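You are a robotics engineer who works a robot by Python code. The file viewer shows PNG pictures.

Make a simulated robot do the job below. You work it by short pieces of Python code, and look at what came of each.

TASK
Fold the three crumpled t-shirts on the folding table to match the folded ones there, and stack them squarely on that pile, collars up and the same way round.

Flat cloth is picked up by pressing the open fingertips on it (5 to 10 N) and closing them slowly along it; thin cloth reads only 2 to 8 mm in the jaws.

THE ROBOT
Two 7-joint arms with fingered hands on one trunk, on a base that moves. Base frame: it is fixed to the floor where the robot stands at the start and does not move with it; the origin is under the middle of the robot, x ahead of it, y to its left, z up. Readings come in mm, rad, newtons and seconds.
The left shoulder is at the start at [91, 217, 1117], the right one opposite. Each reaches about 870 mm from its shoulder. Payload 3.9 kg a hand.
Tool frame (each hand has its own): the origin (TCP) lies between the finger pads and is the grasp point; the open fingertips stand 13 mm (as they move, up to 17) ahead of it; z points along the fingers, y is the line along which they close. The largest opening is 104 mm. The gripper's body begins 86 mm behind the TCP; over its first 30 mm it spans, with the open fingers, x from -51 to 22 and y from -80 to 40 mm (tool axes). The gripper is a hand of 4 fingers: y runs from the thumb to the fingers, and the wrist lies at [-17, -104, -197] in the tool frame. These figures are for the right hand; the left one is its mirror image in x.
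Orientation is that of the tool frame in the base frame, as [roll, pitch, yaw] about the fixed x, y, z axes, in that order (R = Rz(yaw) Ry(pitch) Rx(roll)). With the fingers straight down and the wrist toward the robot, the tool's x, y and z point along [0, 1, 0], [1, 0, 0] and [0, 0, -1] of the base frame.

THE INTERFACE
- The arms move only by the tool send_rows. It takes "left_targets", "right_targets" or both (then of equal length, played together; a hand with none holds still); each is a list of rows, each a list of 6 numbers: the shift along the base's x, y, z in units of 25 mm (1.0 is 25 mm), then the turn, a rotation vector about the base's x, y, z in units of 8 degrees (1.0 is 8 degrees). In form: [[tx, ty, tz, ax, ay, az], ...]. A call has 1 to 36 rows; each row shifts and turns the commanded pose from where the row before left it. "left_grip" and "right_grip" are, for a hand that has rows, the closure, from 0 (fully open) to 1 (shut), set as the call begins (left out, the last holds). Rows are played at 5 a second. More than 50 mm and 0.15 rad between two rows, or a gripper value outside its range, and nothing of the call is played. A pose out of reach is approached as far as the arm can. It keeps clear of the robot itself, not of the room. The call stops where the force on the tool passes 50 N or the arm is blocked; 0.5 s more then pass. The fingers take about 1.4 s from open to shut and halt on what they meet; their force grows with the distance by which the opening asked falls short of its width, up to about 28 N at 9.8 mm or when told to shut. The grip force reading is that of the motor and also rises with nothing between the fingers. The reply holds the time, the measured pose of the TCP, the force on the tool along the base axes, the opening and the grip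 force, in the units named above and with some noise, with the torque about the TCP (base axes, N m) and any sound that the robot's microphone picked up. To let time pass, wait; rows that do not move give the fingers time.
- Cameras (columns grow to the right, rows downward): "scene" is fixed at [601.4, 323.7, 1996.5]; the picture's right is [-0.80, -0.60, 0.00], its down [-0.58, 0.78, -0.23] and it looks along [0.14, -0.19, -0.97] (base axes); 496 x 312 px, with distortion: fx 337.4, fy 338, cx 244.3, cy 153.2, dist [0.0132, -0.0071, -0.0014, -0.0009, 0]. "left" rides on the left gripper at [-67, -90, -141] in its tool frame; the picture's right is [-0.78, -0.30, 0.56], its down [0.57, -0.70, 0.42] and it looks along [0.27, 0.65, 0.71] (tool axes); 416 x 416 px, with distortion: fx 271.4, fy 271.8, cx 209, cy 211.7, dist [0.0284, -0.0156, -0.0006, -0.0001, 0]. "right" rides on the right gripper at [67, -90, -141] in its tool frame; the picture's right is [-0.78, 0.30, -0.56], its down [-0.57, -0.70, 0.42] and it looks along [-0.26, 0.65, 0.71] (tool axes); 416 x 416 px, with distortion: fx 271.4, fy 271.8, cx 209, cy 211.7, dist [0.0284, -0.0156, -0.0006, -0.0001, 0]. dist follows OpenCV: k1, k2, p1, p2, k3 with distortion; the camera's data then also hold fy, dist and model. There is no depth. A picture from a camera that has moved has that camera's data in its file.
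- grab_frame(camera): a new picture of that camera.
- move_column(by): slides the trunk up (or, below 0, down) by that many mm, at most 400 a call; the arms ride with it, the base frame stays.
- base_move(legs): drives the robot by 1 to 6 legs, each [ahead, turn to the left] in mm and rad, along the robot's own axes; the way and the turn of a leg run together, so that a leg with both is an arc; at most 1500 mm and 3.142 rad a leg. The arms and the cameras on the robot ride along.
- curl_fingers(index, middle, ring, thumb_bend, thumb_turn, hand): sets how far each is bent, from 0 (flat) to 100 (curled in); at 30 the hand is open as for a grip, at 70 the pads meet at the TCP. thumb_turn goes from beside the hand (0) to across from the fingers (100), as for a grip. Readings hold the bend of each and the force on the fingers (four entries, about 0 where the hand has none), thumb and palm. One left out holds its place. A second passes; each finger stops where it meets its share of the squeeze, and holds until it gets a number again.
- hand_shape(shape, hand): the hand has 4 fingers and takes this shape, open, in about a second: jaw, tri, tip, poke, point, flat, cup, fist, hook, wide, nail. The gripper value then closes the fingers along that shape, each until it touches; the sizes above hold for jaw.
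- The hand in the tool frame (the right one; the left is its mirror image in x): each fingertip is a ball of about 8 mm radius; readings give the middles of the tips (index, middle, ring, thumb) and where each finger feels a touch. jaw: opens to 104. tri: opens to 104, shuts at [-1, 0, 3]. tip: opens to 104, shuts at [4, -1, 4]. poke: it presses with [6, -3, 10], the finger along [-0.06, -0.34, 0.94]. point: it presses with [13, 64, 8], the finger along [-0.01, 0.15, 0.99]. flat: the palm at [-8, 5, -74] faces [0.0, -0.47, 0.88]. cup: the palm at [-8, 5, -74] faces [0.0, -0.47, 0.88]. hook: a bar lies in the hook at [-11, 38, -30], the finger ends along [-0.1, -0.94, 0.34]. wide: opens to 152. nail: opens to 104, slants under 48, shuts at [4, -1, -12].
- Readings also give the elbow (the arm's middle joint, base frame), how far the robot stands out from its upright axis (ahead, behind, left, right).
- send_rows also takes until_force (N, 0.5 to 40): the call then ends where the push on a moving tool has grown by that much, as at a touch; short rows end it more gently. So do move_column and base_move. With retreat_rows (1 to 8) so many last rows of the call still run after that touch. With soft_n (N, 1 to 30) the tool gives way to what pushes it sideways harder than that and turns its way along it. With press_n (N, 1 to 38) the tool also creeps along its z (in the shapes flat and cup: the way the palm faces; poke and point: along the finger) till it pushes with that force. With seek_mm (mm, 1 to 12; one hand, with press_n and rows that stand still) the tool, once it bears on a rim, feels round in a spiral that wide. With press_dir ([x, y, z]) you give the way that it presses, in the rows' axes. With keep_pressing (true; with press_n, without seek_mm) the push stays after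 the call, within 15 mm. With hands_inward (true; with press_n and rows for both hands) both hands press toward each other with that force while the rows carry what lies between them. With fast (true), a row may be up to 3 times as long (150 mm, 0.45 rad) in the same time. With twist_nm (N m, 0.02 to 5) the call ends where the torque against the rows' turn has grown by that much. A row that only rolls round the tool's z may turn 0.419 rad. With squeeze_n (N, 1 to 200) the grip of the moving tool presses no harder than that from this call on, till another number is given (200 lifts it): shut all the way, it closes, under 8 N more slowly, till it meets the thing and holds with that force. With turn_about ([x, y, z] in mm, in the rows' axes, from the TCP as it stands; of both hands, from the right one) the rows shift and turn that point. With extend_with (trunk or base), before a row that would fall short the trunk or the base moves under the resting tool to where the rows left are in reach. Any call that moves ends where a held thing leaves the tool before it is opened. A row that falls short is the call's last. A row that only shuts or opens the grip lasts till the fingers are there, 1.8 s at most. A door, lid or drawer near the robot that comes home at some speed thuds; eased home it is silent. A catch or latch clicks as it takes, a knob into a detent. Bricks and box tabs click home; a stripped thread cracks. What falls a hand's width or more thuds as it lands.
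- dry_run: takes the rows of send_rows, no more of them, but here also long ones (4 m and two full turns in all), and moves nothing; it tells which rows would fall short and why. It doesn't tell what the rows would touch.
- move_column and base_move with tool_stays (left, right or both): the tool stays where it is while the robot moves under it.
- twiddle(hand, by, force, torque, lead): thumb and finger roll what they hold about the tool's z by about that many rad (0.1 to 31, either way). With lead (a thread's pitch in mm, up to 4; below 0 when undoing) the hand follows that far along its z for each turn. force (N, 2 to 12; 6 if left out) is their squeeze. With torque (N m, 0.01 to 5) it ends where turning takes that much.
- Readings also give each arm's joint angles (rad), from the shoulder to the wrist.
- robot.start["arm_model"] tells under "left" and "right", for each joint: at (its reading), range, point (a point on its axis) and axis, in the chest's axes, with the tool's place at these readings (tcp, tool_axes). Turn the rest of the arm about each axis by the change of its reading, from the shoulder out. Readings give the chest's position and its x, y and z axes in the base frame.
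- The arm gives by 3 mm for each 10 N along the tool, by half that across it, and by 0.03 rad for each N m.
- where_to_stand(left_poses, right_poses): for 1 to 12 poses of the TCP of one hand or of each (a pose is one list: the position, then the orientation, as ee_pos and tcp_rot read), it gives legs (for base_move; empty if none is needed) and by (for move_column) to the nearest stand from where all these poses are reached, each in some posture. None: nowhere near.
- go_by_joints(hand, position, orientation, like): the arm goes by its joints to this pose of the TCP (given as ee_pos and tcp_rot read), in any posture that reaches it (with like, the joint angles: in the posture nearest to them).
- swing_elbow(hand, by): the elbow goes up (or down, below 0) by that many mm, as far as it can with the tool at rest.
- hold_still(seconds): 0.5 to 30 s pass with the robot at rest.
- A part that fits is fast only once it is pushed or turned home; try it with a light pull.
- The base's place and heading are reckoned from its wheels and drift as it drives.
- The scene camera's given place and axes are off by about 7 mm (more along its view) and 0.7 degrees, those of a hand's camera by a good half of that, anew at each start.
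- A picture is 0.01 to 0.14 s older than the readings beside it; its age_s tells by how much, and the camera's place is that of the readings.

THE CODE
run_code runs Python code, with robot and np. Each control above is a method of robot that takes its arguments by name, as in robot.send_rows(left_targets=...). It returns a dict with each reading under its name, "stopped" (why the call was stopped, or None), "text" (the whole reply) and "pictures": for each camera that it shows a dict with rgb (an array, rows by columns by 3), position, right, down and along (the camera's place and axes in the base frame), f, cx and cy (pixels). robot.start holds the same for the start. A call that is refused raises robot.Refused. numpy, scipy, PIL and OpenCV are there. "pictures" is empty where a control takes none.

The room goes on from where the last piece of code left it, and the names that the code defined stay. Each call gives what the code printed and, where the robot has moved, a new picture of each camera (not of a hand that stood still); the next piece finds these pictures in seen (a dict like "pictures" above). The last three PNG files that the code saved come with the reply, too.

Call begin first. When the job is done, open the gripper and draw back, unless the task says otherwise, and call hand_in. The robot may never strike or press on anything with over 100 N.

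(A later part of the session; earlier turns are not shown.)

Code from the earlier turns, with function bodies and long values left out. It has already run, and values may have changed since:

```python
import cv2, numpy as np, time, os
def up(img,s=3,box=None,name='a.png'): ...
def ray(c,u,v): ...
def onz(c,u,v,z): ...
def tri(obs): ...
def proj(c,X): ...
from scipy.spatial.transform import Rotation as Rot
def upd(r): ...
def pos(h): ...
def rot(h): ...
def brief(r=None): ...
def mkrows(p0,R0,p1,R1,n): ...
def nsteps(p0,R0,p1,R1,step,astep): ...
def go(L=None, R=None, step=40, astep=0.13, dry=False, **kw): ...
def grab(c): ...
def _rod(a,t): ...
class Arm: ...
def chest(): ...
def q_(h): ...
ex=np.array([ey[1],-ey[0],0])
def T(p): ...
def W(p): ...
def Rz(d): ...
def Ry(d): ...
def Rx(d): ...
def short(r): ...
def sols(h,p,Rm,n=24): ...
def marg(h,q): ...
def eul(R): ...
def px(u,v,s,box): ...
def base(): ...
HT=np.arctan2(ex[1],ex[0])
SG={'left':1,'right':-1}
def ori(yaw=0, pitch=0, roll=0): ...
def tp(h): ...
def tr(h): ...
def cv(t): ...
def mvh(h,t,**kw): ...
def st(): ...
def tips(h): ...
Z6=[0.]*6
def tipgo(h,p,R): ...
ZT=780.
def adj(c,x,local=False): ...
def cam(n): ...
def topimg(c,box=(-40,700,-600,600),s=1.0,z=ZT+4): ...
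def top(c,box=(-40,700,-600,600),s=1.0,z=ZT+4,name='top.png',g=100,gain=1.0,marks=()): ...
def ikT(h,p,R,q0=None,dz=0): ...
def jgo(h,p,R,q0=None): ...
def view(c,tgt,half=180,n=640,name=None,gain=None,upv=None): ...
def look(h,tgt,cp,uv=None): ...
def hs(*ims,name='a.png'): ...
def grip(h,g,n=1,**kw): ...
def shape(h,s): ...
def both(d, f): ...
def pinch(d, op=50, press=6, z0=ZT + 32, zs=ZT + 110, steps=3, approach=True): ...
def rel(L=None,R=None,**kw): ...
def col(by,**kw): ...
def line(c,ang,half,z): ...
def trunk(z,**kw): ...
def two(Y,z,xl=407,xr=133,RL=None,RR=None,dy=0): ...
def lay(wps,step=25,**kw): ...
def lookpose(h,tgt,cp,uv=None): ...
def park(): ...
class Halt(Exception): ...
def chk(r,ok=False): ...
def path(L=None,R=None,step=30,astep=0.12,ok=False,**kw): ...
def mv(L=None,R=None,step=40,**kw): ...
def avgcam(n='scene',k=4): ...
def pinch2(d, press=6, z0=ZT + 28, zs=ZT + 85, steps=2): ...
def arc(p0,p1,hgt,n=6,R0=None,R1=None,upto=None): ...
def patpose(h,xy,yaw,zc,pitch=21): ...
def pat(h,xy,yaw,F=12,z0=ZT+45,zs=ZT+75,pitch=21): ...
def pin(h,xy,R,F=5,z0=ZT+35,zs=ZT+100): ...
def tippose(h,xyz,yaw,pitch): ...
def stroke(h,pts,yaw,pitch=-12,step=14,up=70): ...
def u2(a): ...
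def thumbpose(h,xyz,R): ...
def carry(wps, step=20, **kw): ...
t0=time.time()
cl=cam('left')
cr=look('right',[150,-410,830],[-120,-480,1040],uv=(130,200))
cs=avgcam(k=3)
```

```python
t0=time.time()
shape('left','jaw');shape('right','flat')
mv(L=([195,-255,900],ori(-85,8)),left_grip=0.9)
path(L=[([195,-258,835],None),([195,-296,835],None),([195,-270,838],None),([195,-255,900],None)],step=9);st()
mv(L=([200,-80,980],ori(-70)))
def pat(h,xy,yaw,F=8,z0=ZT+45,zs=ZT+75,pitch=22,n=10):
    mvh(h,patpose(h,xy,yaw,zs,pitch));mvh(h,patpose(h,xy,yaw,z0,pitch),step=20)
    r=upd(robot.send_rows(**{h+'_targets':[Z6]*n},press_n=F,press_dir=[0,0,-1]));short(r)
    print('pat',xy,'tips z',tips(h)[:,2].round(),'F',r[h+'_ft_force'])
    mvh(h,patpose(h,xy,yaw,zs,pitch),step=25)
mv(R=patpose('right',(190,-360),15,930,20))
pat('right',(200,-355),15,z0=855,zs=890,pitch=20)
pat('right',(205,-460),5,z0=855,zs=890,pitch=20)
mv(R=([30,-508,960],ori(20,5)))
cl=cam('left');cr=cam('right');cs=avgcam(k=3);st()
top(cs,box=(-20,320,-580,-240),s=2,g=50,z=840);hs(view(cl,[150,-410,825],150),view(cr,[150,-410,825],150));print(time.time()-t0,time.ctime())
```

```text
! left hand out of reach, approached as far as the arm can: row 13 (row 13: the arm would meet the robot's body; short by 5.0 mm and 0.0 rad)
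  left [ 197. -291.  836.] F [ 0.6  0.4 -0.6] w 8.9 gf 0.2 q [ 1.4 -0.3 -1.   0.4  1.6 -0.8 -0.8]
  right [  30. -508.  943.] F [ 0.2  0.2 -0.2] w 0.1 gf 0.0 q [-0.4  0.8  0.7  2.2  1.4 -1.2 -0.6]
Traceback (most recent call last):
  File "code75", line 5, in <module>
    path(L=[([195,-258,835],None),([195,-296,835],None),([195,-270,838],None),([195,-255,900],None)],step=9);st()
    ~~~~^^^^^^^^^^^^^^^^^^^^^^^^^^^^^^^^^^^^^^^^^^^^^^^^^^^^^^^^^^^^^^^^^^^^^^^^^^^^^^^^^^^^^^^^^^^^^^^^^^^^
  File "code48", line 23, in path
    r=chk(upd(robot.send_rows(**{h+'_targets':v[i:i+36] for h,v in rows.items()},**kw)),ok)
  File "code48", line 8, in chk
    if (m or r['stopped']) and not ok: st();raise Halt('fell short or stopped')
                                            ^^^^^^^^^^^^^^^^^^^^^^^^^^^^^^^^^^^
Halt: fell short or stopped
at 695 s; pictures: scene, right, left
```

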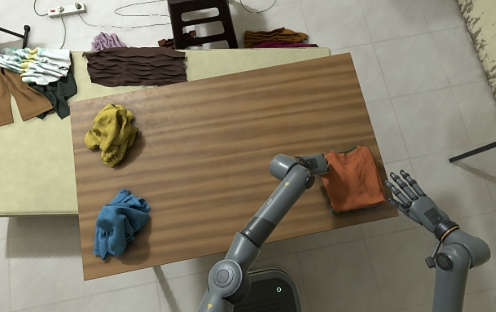

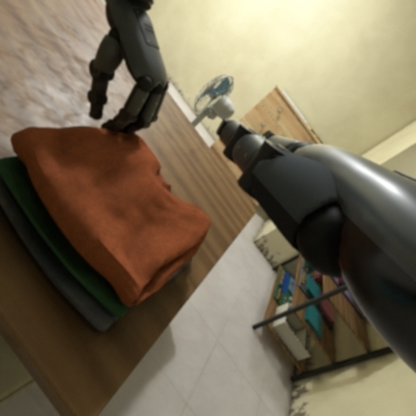

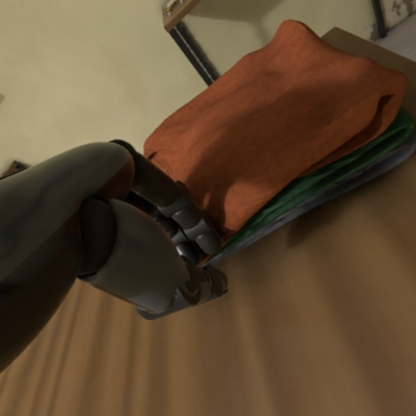

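```python
t0=time.time()
path(L=[([195,-262,840],None),([195,-240,910],ori(-80,10))],step=12)
mv(L=([200,-80,980],ori(-70)))
def pat(h,xy,yaw,F=8,z0=ZT+45,zs=ZT+75,pitch=22,n=10):
    mvh(h,patpose(h,xy,yaw,zs,pitch));mvh(h,patpose(h,xy,yaw,z0,pitch),step=20)
    r=upd(robot.send_rows(**{h+'_targets':[Z6]*n},press_n=F,press_dir=[0,0,-1]));short(r)
    print('pat',xy,'tips z',tips(h)[:,2].round(),'F',r[h+'_ft_force'])
    mvh(h,patpose(h,xy,yaw,zs,pitch),step=25)
mv(R=patpose('right',(190,-360),15,930,20))
pat('right',(200,-362),10,z0=855,zs=890,pitch=20)
pat('right',(205,-460),5,z0=855,zs=890,pitch=20)
mv(R=([10,-520,980],ori(20,5)))
cl=cam('left');cr=cam('right');cs=avgcam(k=3);st()
top(cs,box=(-20,320,-580,-240),s=2,g=50,z=840); hs(view(cl,[150,-410,825],150),view(cr,[150,-410,825],150)); print(time.time()-t0)
```

```text
pat (200, -362) tips z [837. 835. 836. 843.] F [-0.1, -0.6, 4.1]
pat (205, -460) tips z [833. 832. 835. 840.] F [-1.0, 0.2, 3.1]
  left [200. -80. 981.] F [-0.1  0.3  1. ] w 8.9 gf 0.1 q [ 1.5  0.7 -1.2  1.7  1.6 -0.9  0. ]
  right [  10. -518.  980.] F [-0.3 -0.6 -0.2] w 96.0 gf 0.0 q [-0.4  1.   0.8  2.1  1.5 -1.4 -0.4]
92.8840606212616
at 713 s; pictures: scene, right, left, top.png, a.png
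```

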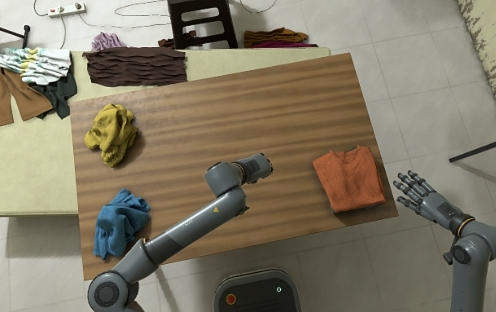

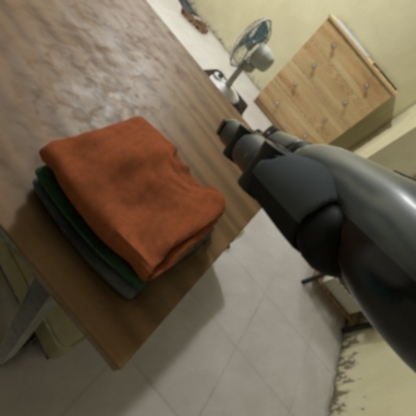

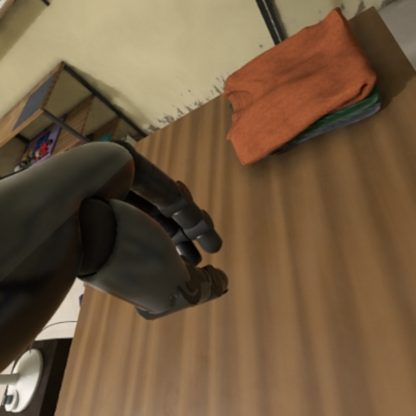

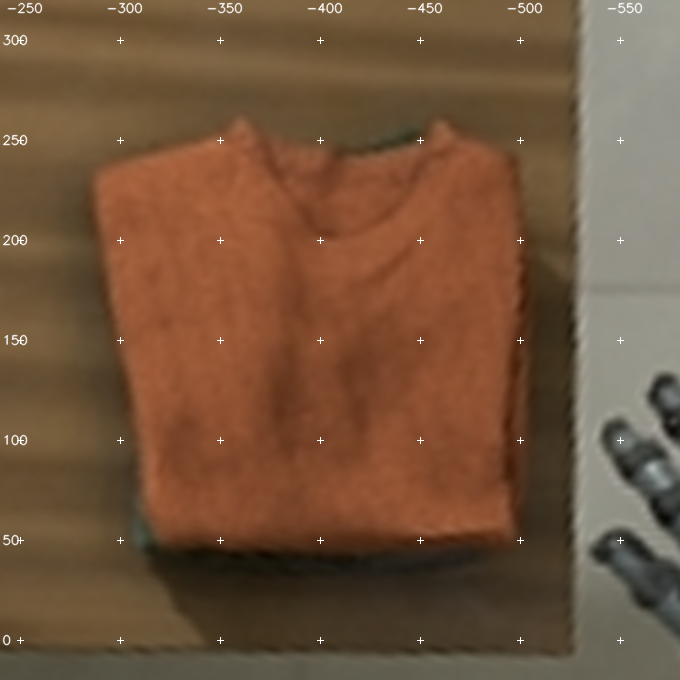

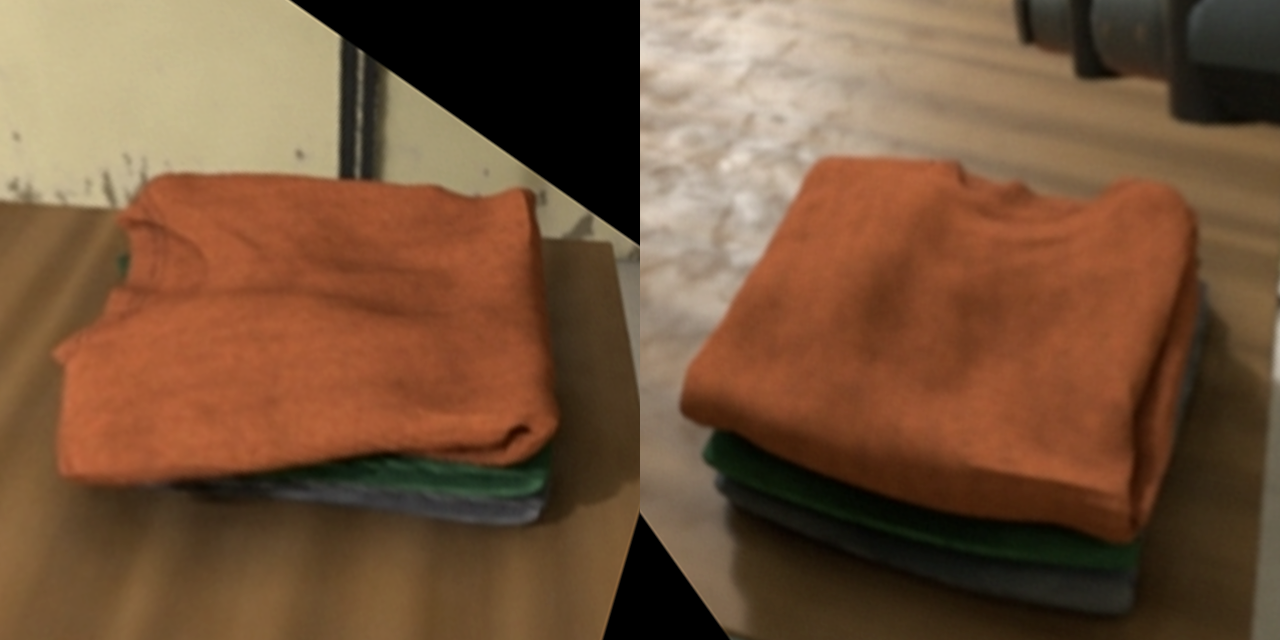

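```python
t0=time.time()
shape('both','tri')
mv(L=([150,150,1010],ori(-40)),R=([130,-300,1020],ori(50)))
r=upd(robot.base_move(legs=[[120,0]]));short(r);print(T(base()[0]),base()[1]-HT)
trunk(1190,tool_stays='both')
c1=look('left',[190,340,800],[130,200,1060],uv=(300,200));st()
top(c1,box=(30,310,260,540),s=3,g=50,z=795,gain=1.3); print(time.time()-t0)
```

```text
[-2.69212043e+02  7.71252074e-02  0.00000000e+00] -0.01503676948404764
  left [182. 335. 952.] F [-0.1 -0.1  0.5] w 95.1 gf 0.1 q [ 0.4  1.3 -0.6  2.3  0.8 -1.9  0.5]
  right [ 252. -302. 1019.] F [ 0.6  0.2 -0.8] w 96.7 gf 0.0 q [ 0.3  1.2 -0.1  2.   1.6 -1.3 -0.3]
13.267132997512817
at 724 s; pictures: scene, right, left, top.png
```

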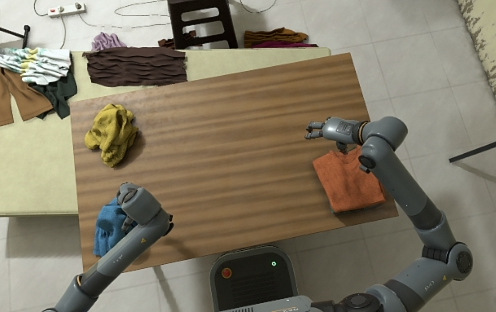

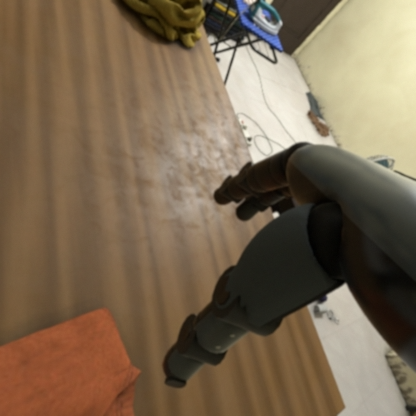

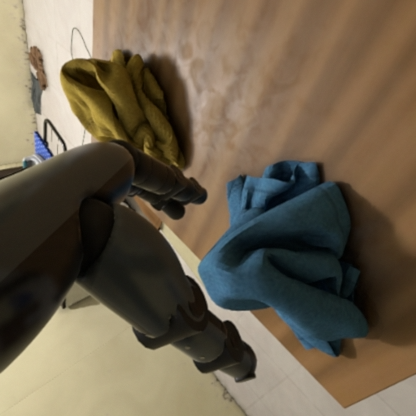

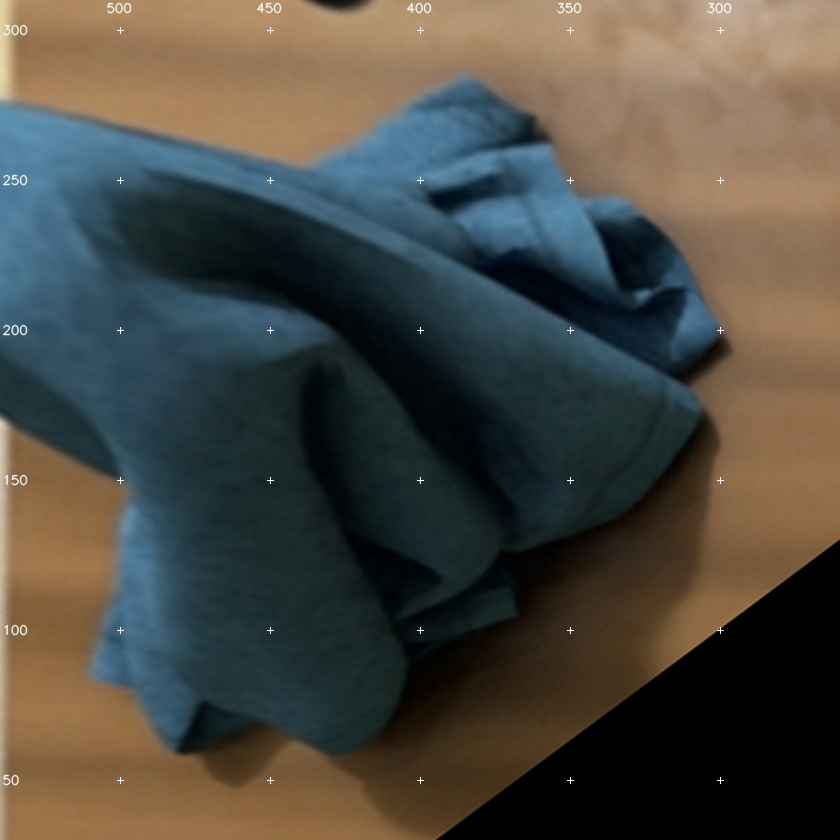

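```python
t0=time.time()
mv(L=([170,300,960],ori(-55)))
pinch2({'left':dict(p=(160,326),R=ori(-60),op=36)},z0=ZT+38,zs=ZT+130)
path(L=[([170,320,900],None),([280,200,1040],ori(-45))],step=30);st()
mv(R=([200,-330,1000],ori(60)))
trunk(1480)
mv(L=([330,40,1390],ori(-45)),step=25);st()
cR=look('right',[330,40,1130],[100,-370,1230],uv=(116,215))
VV=[view(cR,[330,40,1120],300,n=800)]
hs(*[v['rgb'][:,150:650] for v in VV]); print(time.time()-t0)
```

```text
pressed {'left': [160.0, 326.0, 800.0]}
shut {'left': ([159.0, 325.0, 793.0], 2.0, 27.6)}
  left [ 280.  201. 1039.] F [ 0.9 -0.7 -0.3] w 1.2 gf 27.8 q [ 0.5  1.1 -0.2  2.1  1.3 -1.4  0.1]
  right [ 253. -301. 1021.] F [-1.   0.8 -0.5] w 96.7 gf 0.2 q [ 0.3  1.2 -0.1  2.   1.6 -1.3 -0.3]
  left [ 330.   40. 1389.] F [ 0.1 -0.9 -0.2] w 1.3 gf 28.1 q [ 1.   0.8 -0.6  1.9  1.2 -1.5  0.3]
  right [ 199. -330. 1290.] F [ 0.2  0.3 -0.2] w 96.7 gf 0.0 q [ 0.1  1.2  0.2  2.1  1.7 -1.4 -0.5]
202.10685515403748
at 748 s; pictures: scene, right, left, a.png
```

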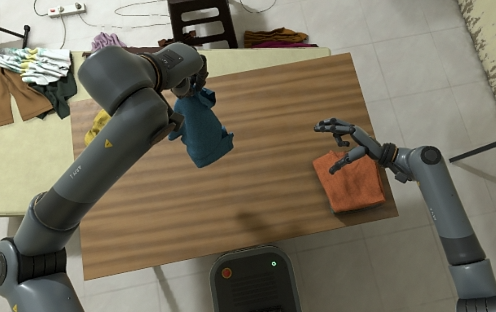

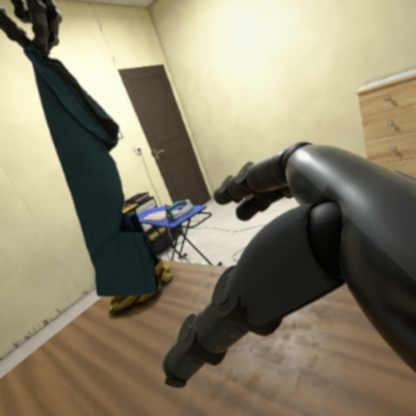

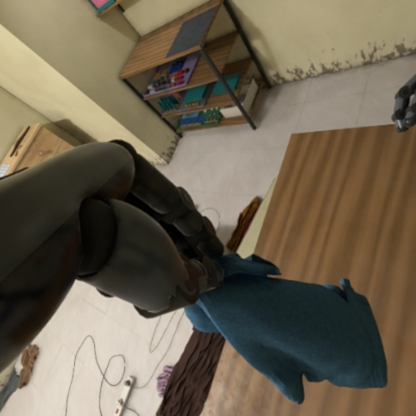

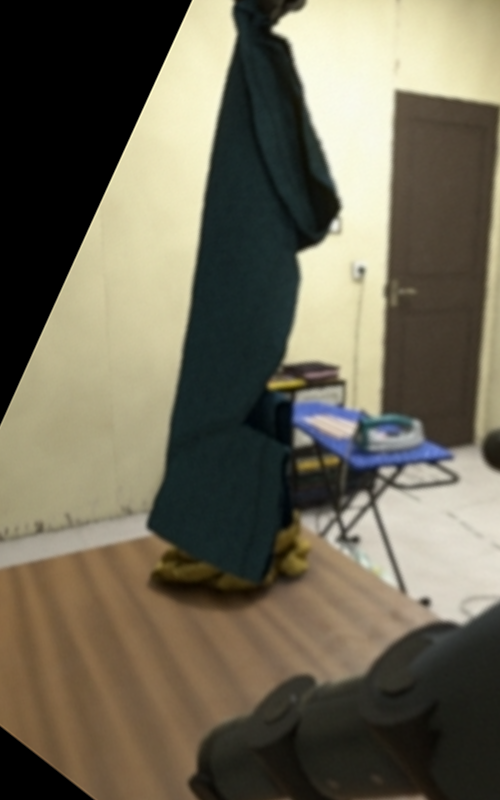

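```python
t0=time.time()
def gam(im,g=0.6): return (255*(np.asarray(im)/255.)**g).astype(np.uint8)
VV=[view(avgcam('right',3),[330,40,1160],260,n=800)]
for y in(-125,25):
    mv(L=([330,40,1390],ori(y)));upd(robot.hold_still(seconds=.7))
    VV.append(view(avgcam('right',3),[330,40,1160],260,n=800))
hs(*[gam(v['rgb'][:,180:640]) for v in (VV[1],VV[0],VV[2])]); print(time.time()-t0)
```

```text
145.24376463890076
at 762 s; pictures: scene, left, a.png
```

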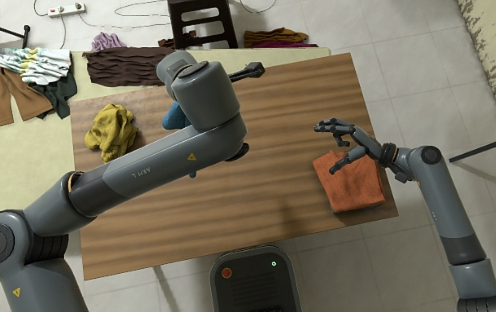

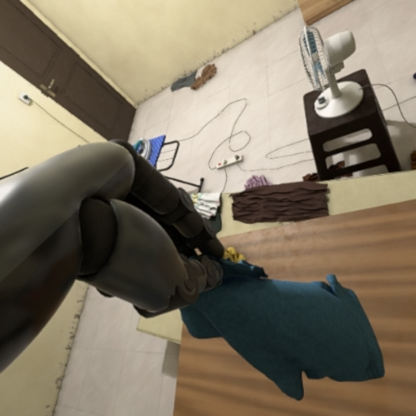

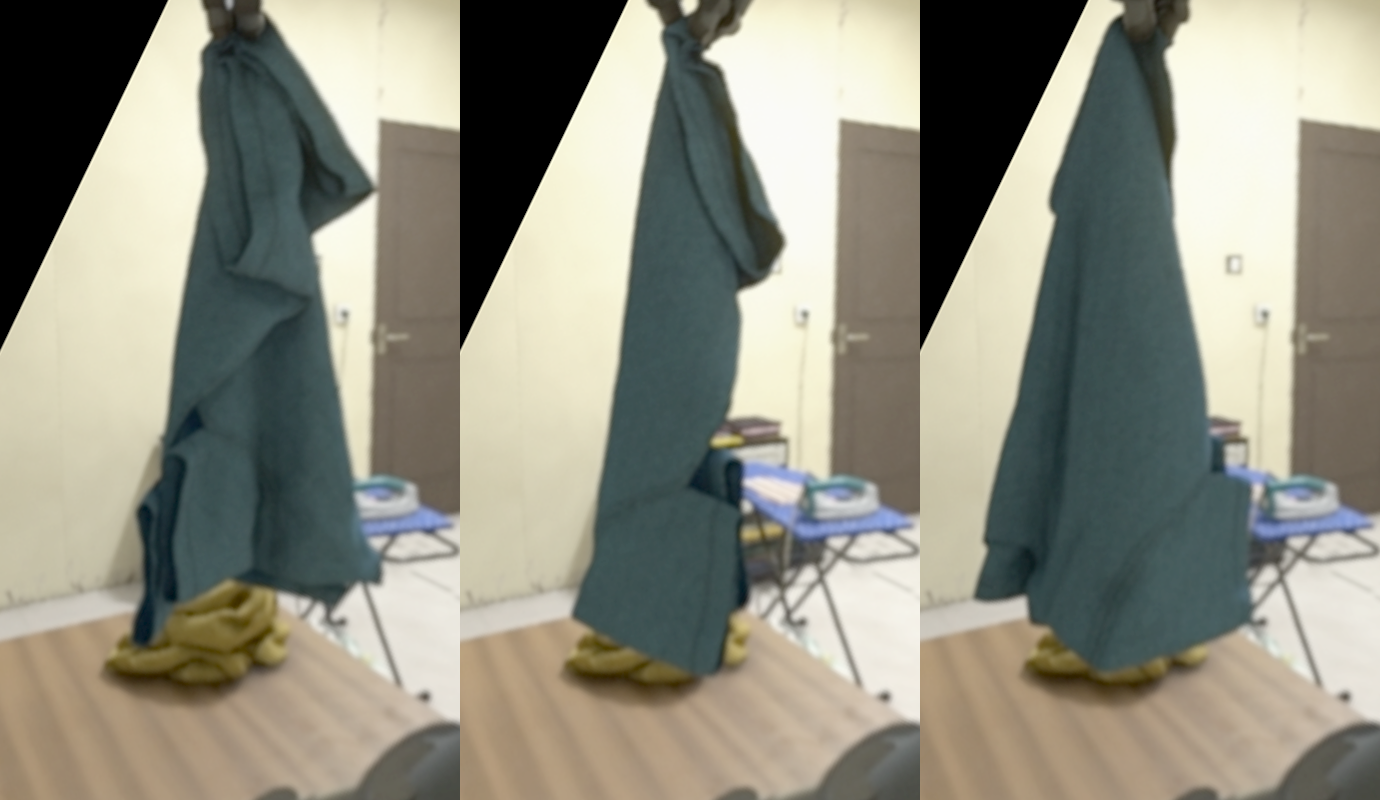

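```python
t0=time.time()
mv(L=([260,35,1390],ori(-60)));mv(L=([190,30,1390],ori(-135)));upd(robot.hold_still(seconds=.7));st()
tg=[230,0,1265]
cA=look('right',tg,[30,-270,1330],uv=(120,200));A1=view(avgcam('right',2),tg,130,n=640);st()
cB=look('right',tg,[230,-340,1330],uv=(120,200));A2=view(avgcam('right',2),tg,130,n=640);st()
hs(gam(A1['rgb']),gam(A2['rgb'])); print(time.time()-t0)
```

```text
left [ 187.   31. 1390.] F [ 0.7  0.4 -0.6] w 0.0 gf 27.8 q [ 1.2  0.8 -0.6  1.8  2.1 -1.8 -1. ]
  right [ 208. -255. 1143.] F [-1.1  0.1 -0.9] w 96.7 gf 0.1 q [-0.1  0.8 -0.   1.7  2.2 -0.9 -0.5]
  left [ 189.   32. 1391.] F [-0.  -0.1 -0.7] w 0.0 gf 28.2 q [ 1.2  0.8 -0.6  1.8  2.1 -1.8 -1. ]
  right [ 157. -173. 1248.] F [-0.2 -0.3  0.5] w 96.7 gf 0.1 q [-0.4  0.7  0.1  2.4  1.7 -0.7 -0.1]
  left [ 189.   32. 1391.] F [ 0.   0.  -0.2] w 0.0 gf 27.5 q [ 1.2  0.8 -0.6  1.8  2.1 -1.8 -1. ]
  right [ 209. -189. 1234.] F [-0.  -0.8 -0.2] w 96.7 gf 0.1 q [ 0.2  0.9 -0.3  1.6  2.3 -1.3  0.4]
138.09626507759094
at 777 s; pictures: scene, right, left, a.png
```

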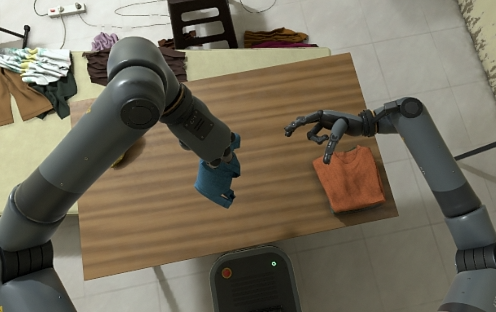

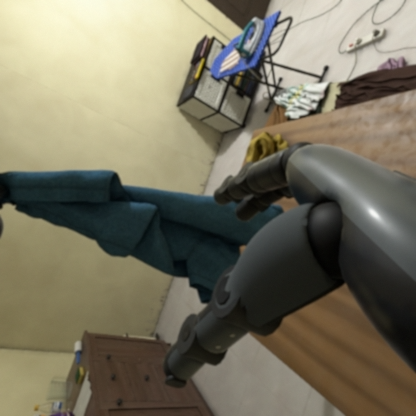

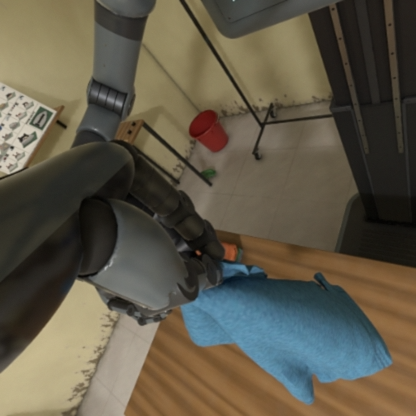

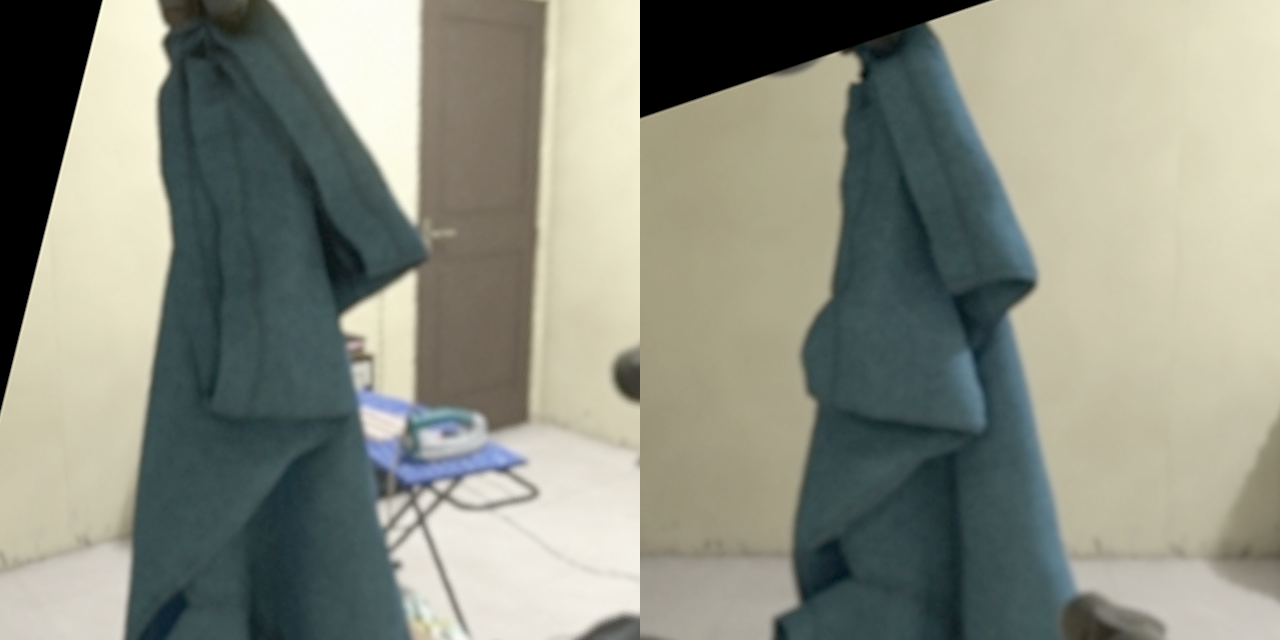

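```python
for n,a,b in(('A',(215,410),(172,400)),('Afold',(352,412),(343,430)),('B',(365,275),(310,293)),('Bfold',(428,255),(397,280)),('armpit',(190,590),(203,545))):
    p,e=tri([(A1,*a),(A2,*b)]);print(n,T(p).round(),np.round(e,1))
print(T(A1['position']),T(A2['position']))
hs(gam(view(cam('left'),[200,10,1230],110,upv=ex)['rgb']),gam(view(avgcam(k=2),[200,10,1230],110,upv=ex)['rgb']))
```

```text
A [ 172.  -16. 1238.] [2.7 2.7]
Afold [ 240.  -10. 1224.] [2.5 2.5]
B [ 227.  -33. 1284.] [3. 3.]
Bfold [ 258.  -33. 1289.] [3.3 3.3]
armpit [ 177.   18. 1157.] [1.5 1.5]
[  30.55367239 -270.71572105 1329.8       ] [ 230.99272894 -340.80162984 1329.2       ]
at 779 s; pictures: a.png
```

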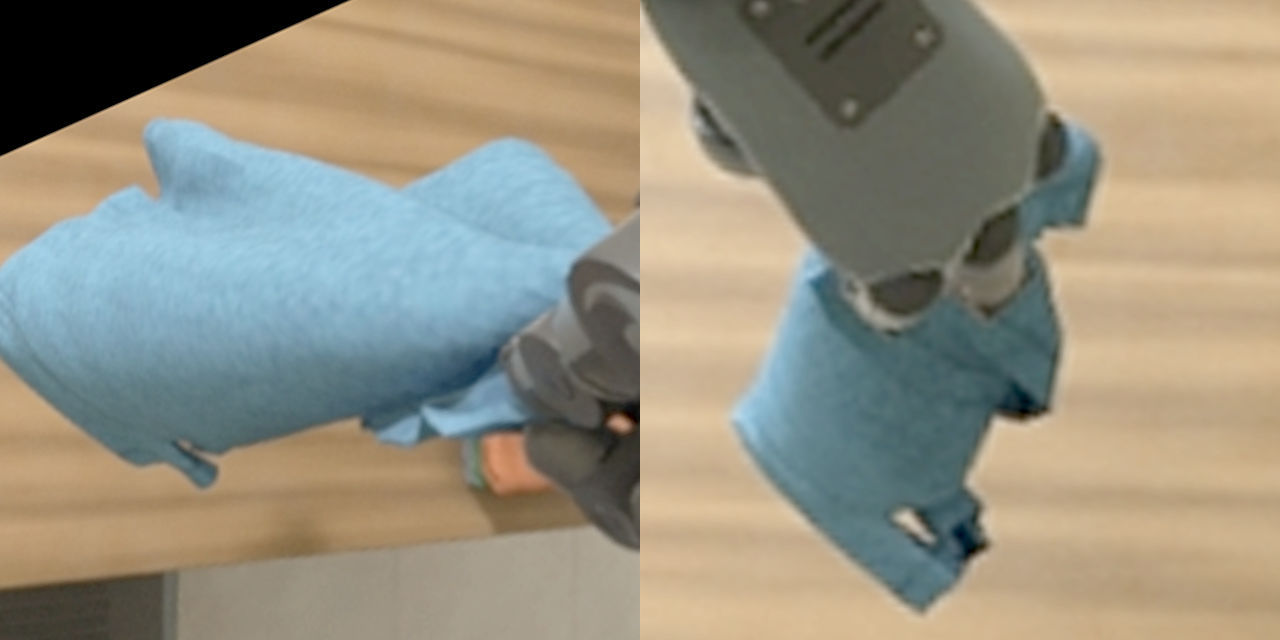

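```python
t0=time.time()
def hori(h,head,down=0):
    z=np.r_[u2(head),0];y=np.r_[u2(head+90*SG[h]),0]
    R=Rot.from_matrix(np.array([np.cross(y,z),y,z]).T)
    return Rot.from_rotvec(np.r_[u2(head+90),0]*np.radians(down))*R
mv(L=([189,32,1391],ori(-80)))
Rg=hori('right',60,10);G=np.array([226,3,1250.])+np.r_[7*u2(-30),0]
pre=G-70*Rg.apply([0,0,1])
print(ikT('right',pre,Rg),ikT('right',G,Rg))
mv(R=(pre-60*Rg.apply([0,0,1]),Rg),right_grip=1-32/104);B1=view(avgcam('right',2),G,90)
mv(R=(pre,Rg));upd(robot.hold_still(seconds=.5));st()
B2=view(avgcam('right',2),G,90);B3=view(cam('left'),G,90,upv=ex)
def mark(v,pts,col=(255,0,0)):
    im=np.ascontiguousarray(gam(v['rgb']))
    for p in pts:
        u,w=proj(v,W(p));cv2.circle(im,(int(u),int(w)),5,col,1)
    return im
M=[G,G+Rg.apply([0,24,3]),G+Rg.apply([0,-24,3])]
hs(mark(B1,M),mark(B2,M));hs(mark(B3,M),name='b.png');print(time.time()-t0)
```

```text
(array([-0.46235722,  0.22656622, -0.55879641,  2.33275525, -0.13881856,
       -0.39699962,  1.57098652]), np.float64(0.18051532929535857)) (array([-0.31955164,  0.09109222, -0.63944977,  2.12014664, -0.3770612 ,
       -0.39337582,  1.73522635]), np.float64(0.28948076432205416))
  left [ 190.   31. 1392.] F [-0.2 -0.6 -0.8] w 0.0 gf 27.6 q [ 1.1  1.1 -0.6  2.2  1.7 -1.3 -0.1]
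  right [ 195.  -62. 1262.] F [1.2 0.  0.8] w 31.4 gf 0.2 q [-0.5  0.2 -0.5  2.4 -0.  -0.4  1.4]
78.75124669075012
at 788 s; pictures: scene, right, left, a.png, b.png
```

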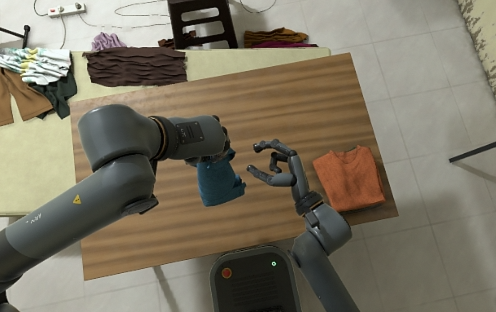

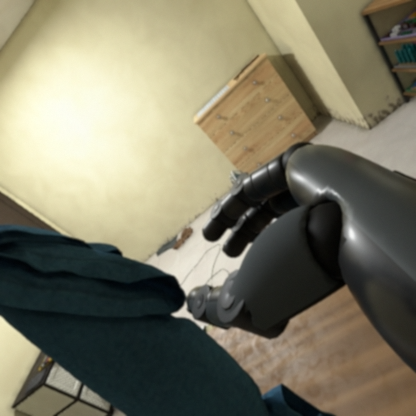

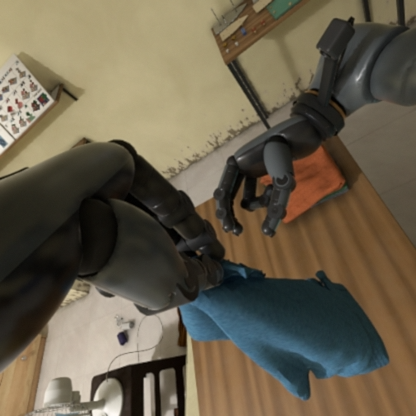

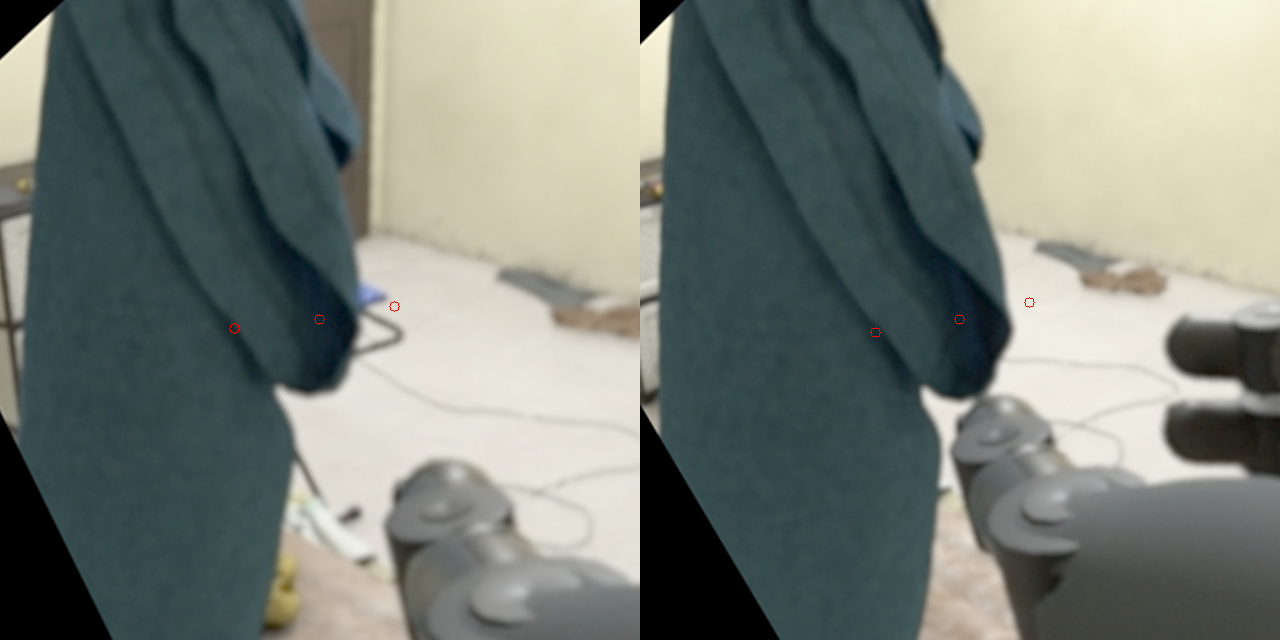

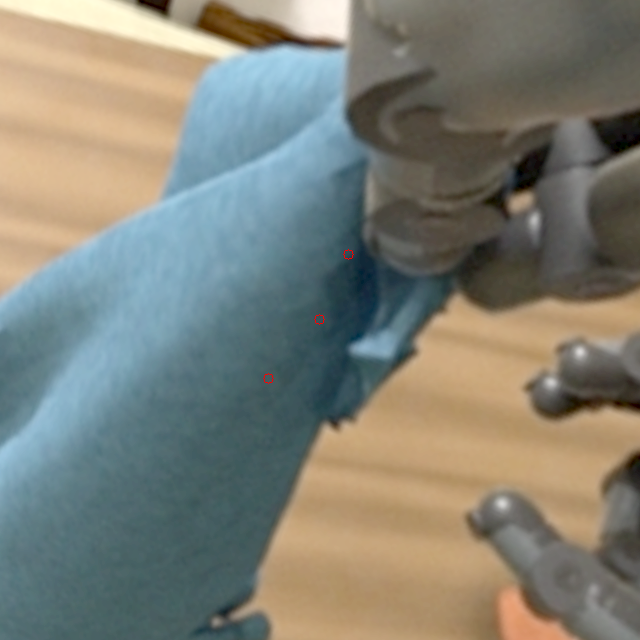

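```python
t0=time.time()
G2=G+Rg.apply([0,-4,2])-[0,0,4]
mv(R=(G2,Rg),step=12,right_grip=1-44/104);B2=view(cam('right'),G2,80)
grip('right',.8,n=2);grip('right',1,n=3);st()
rel(R=[15,-35,10],step=12);st()
B3=view(cam('right'),tp('right'),110);hs(gam(B2['rgb']),gam(B3['rgb']));print(time.time()-t0)
```

```text
left [ 190.   31. 1392.] F [-0.5 -0.5 -1.5] w 0.0 gf 28.0 q [ 1.1  1.1 -0.6  2.2  1.7 -1.3 -0.1]
  right [ 231.    5. 1246.] F [-0.1  0.2 -0.2] w 0.0 gf 15.2 q [-0.4 -0.  -0.6  2.1 -0.3 -0.4  1.5]
  left [ 190.   31. 1392.] F [ 0.4  0.1 -0.6] w 0.0 gf 28.2 q [ 1.1  1.1 -0.6  2.2  1.7 -1.3 -0.1]
  right [ 245.  -31. 1255.] F [ 0.2 -0.1  0.4] w 0.0 gf 28.2 q [-0.3  0.1 -0.6  2.2 -0.1 -0.4  1.5]
68.0898551940918
at 797 s; pictures: scene, right, a.png
```

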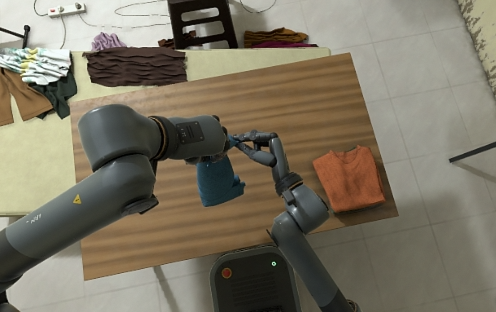

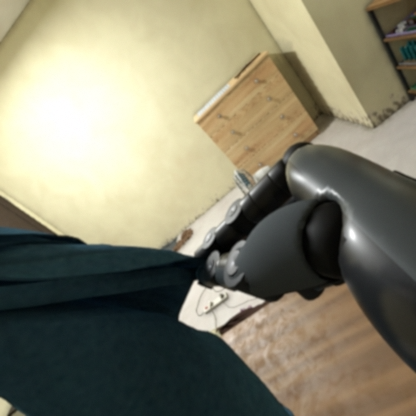

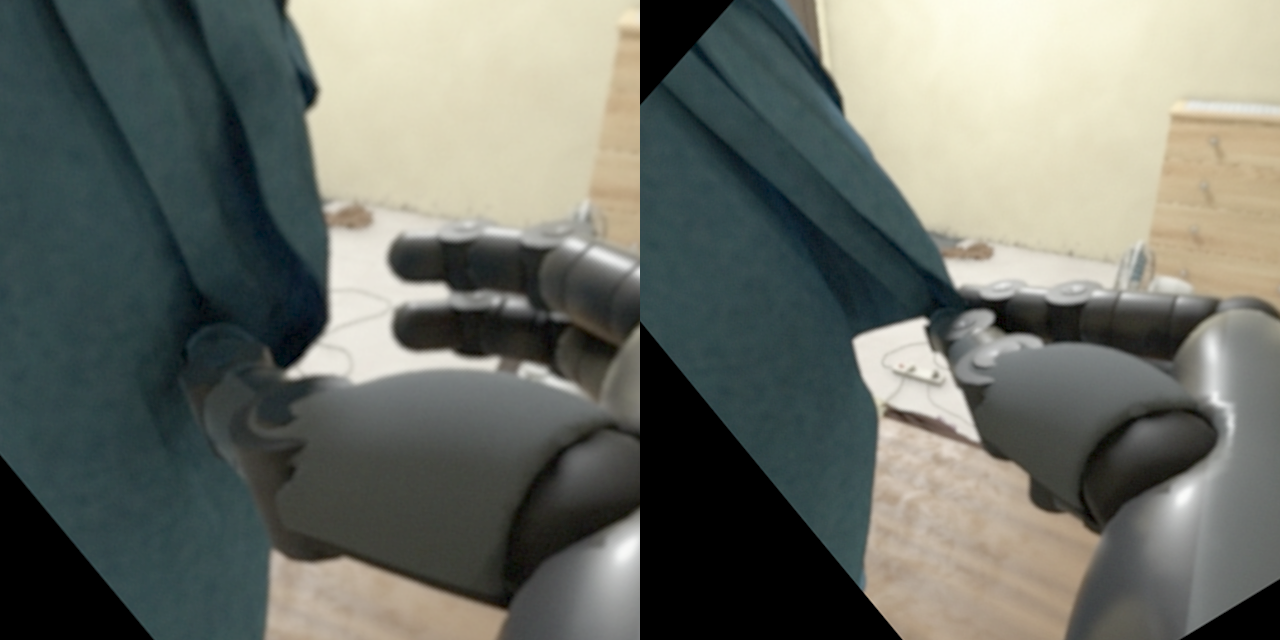

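```python
t0=time.time()
path(L=[([215,70,1390],ori(-70)),([230,90,1385],ori(-60))],R=[([262,-45,1330],hori('right',60,35)),([270,-45,1385],ori(45,10))],step=20);st()
mv(L=([230,80,1320],None),R=([270,-45,1400],None),step=20)
grip('left',0.5);rel(L=[0,120,30],step=30);upd(robot.hold_still(seconds=.8))
tg=[270,-45,1130]
cA=look('left',tg,[50,330,1230],uv=(300,215));A1=view(avgcam('left',2),tg,300,n=800);st()
hs(gam(A1['rgb'][:,130:670]),gam(view(cam('right'),[270,-45,1150],160,upv=ex)['rgb'])); print(time.time()-t0)
```

```text
left [ 229.   90. 1384.] F [ 0.1 -0.  -0.9] w 0.0 gf 28.4 q [ 0.9  1.3 -0.6  2.2  1.6 -1.2  0.1]
  right [ 272.  -42. 1384.] F [-0.   0.8 -0.5] w 0.0 gf 28.0 q [ 0.8  0.7 -0.5  2.2  1.  -1.4  0.4]
  left [ 173.  222. 1151.] F [-0.   0.6 -0.3] w 51.6 gf 0.0 q [-0.4  0.7  0.1  1.9  2.2 -0.9 -0.7]
  right [ 270.  -46. 1400.] F [-0.  -1.  -0.8] w 0.0 gf 28.0 q [ 0.8  0.7 -0.4  2.2  1.  -1.5  0.4]
296.25264024734497
at 810 s; pictures: scene, right, left, a.png
```

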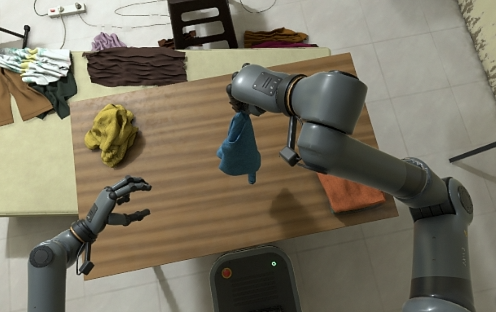

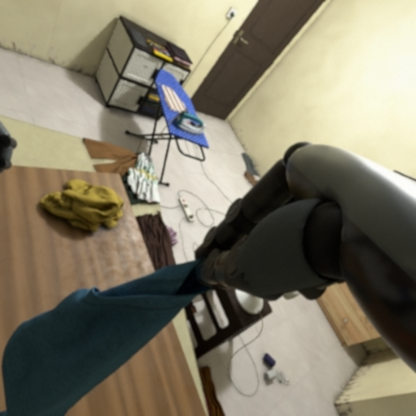

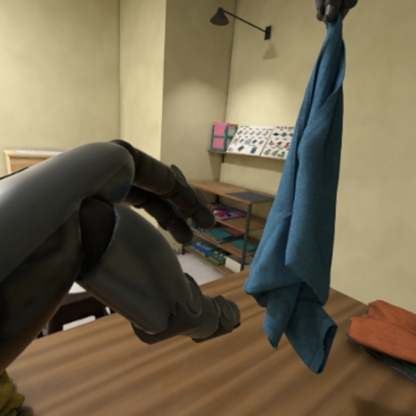

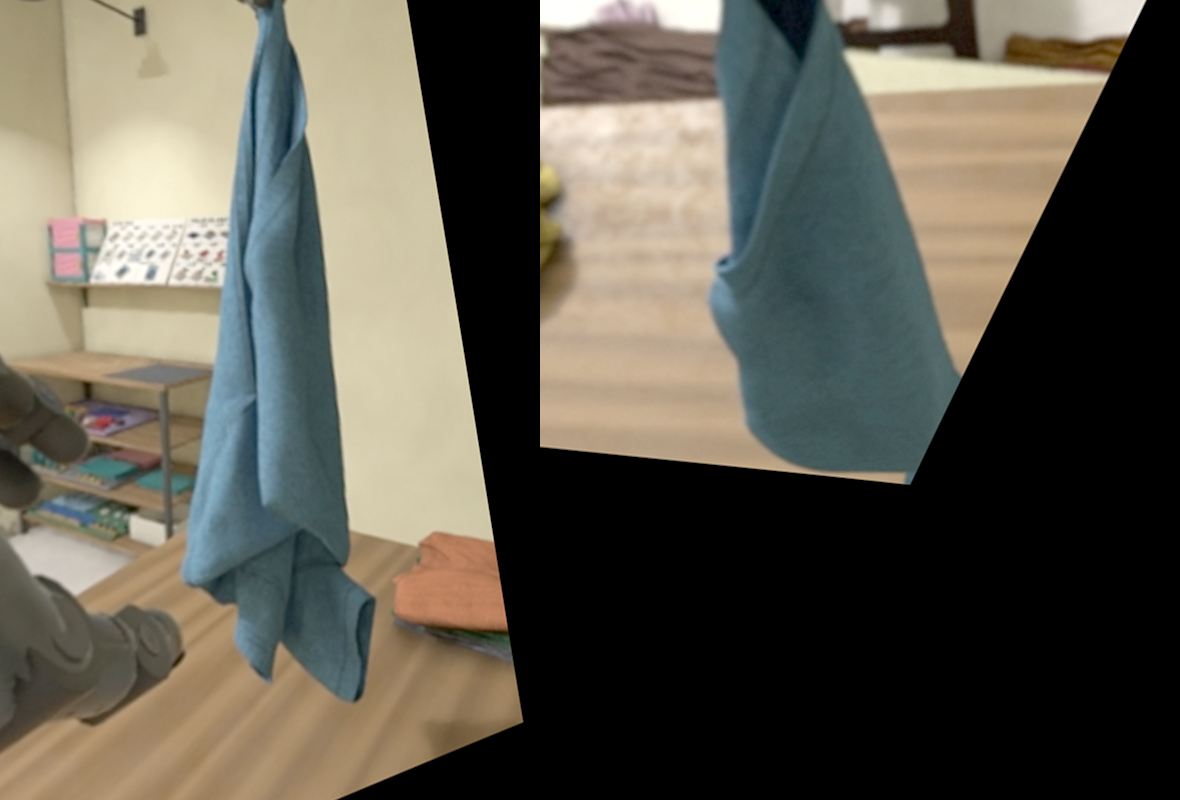

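```python
t0=time.time()
mv(R=([270,-45,1400],ori(115)));upd(robot.hold_still(seconds=.6))
tg=[270,-45,1130]
A1=view(avgcam('left',2),tg,190,n=800)
cB=look('left',tg,[290,330,1220],uv=(300,205));A2=view(avgcam('left',2),tg,190,n=800);st()
hs(gam(A1['rgb'][:,130:670],.8),gam(A2['rgb'][:,130:670],.8)); print(time.time()-t0)
```

```text
left [ 257.  185. 1120.] F [ 0.3 -0.8 -0.7] w 51.6 gf 0.0 q [ 0.4  0.7 -0.3  1.1  2.1 -1.5  0.2]
  right [ 271.  -46. 1399.] F [-0.4  0.  -0.1] w 0.0 gf 27.5 q [ 1.2  0.6 -0.5  1.6  1.8 -1.8 -0.9]
131.95049405097961
at 817 s; pictures: scene, right, left, a.png
```

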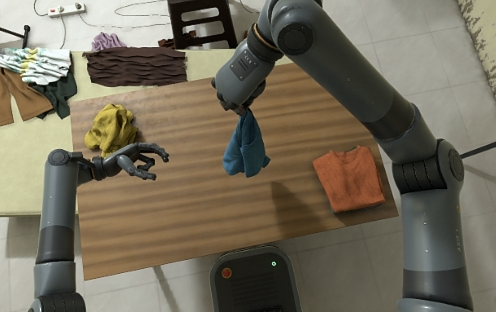

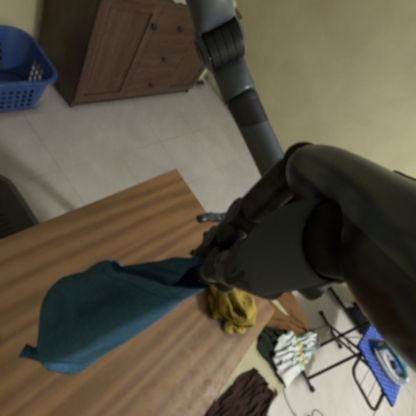

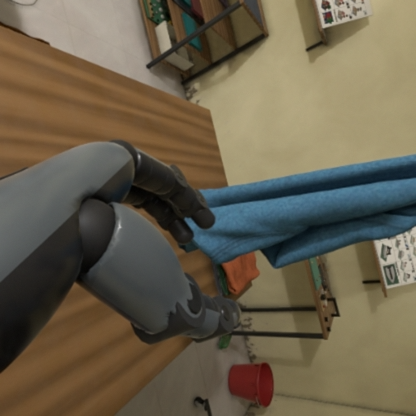

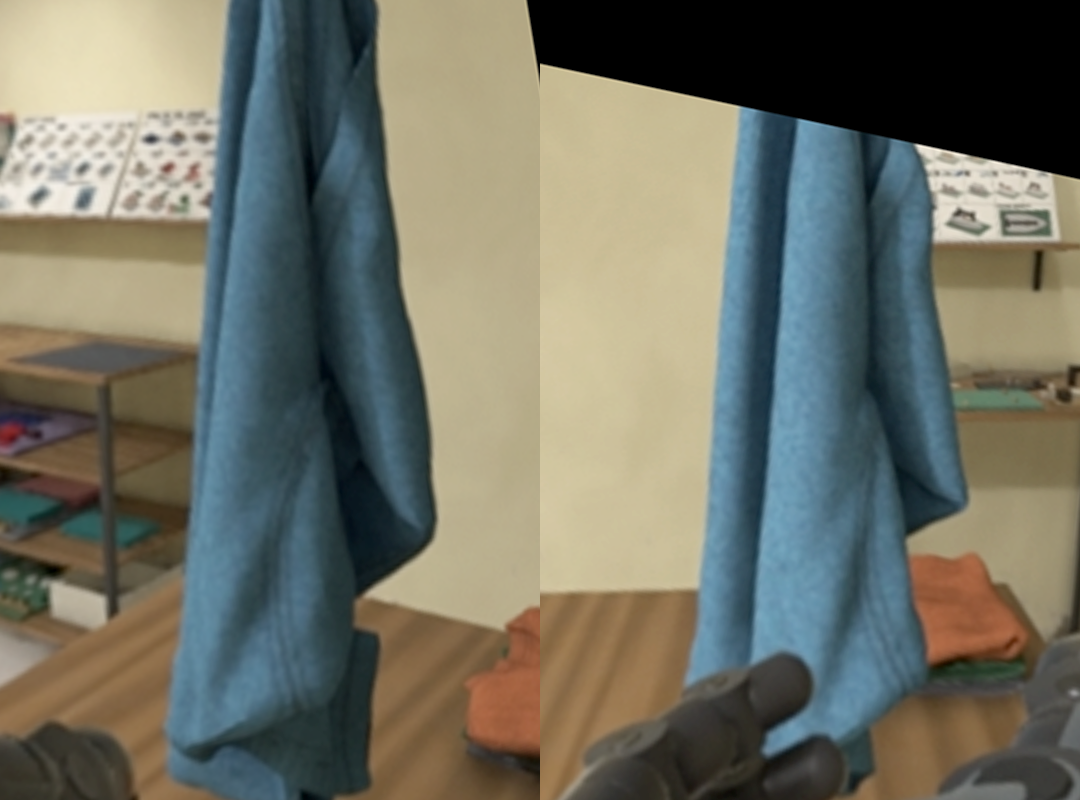

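```python
Sx,e=tri([(A1,432+130,535),(A2,965-540+130,505)]);Sx=T(Sx);print(Sx.round(),e)
Bx,e=tri([(A1,350+130,462),(A2,897-540+130,462)]);print(T(Bx).round(),e)
a=view(avgcam(k=2),Sx,110,upv=ex);b=view(cam('right'),Sx,110,upv=ex)
hs(mark(a,[Sx,T(Bx)]),mark(b,[Sx,T(Bx)]))
```

```text
[ 190.  -55. 1073.] [np.float64(1.288884557204), np.float64(1.2888845572040097)]
[ 228.  -45. 1102.] [np.float64(3.530948303039466), np.float64(3.530948303039296)]
at 818 s; pictures: a.png
```

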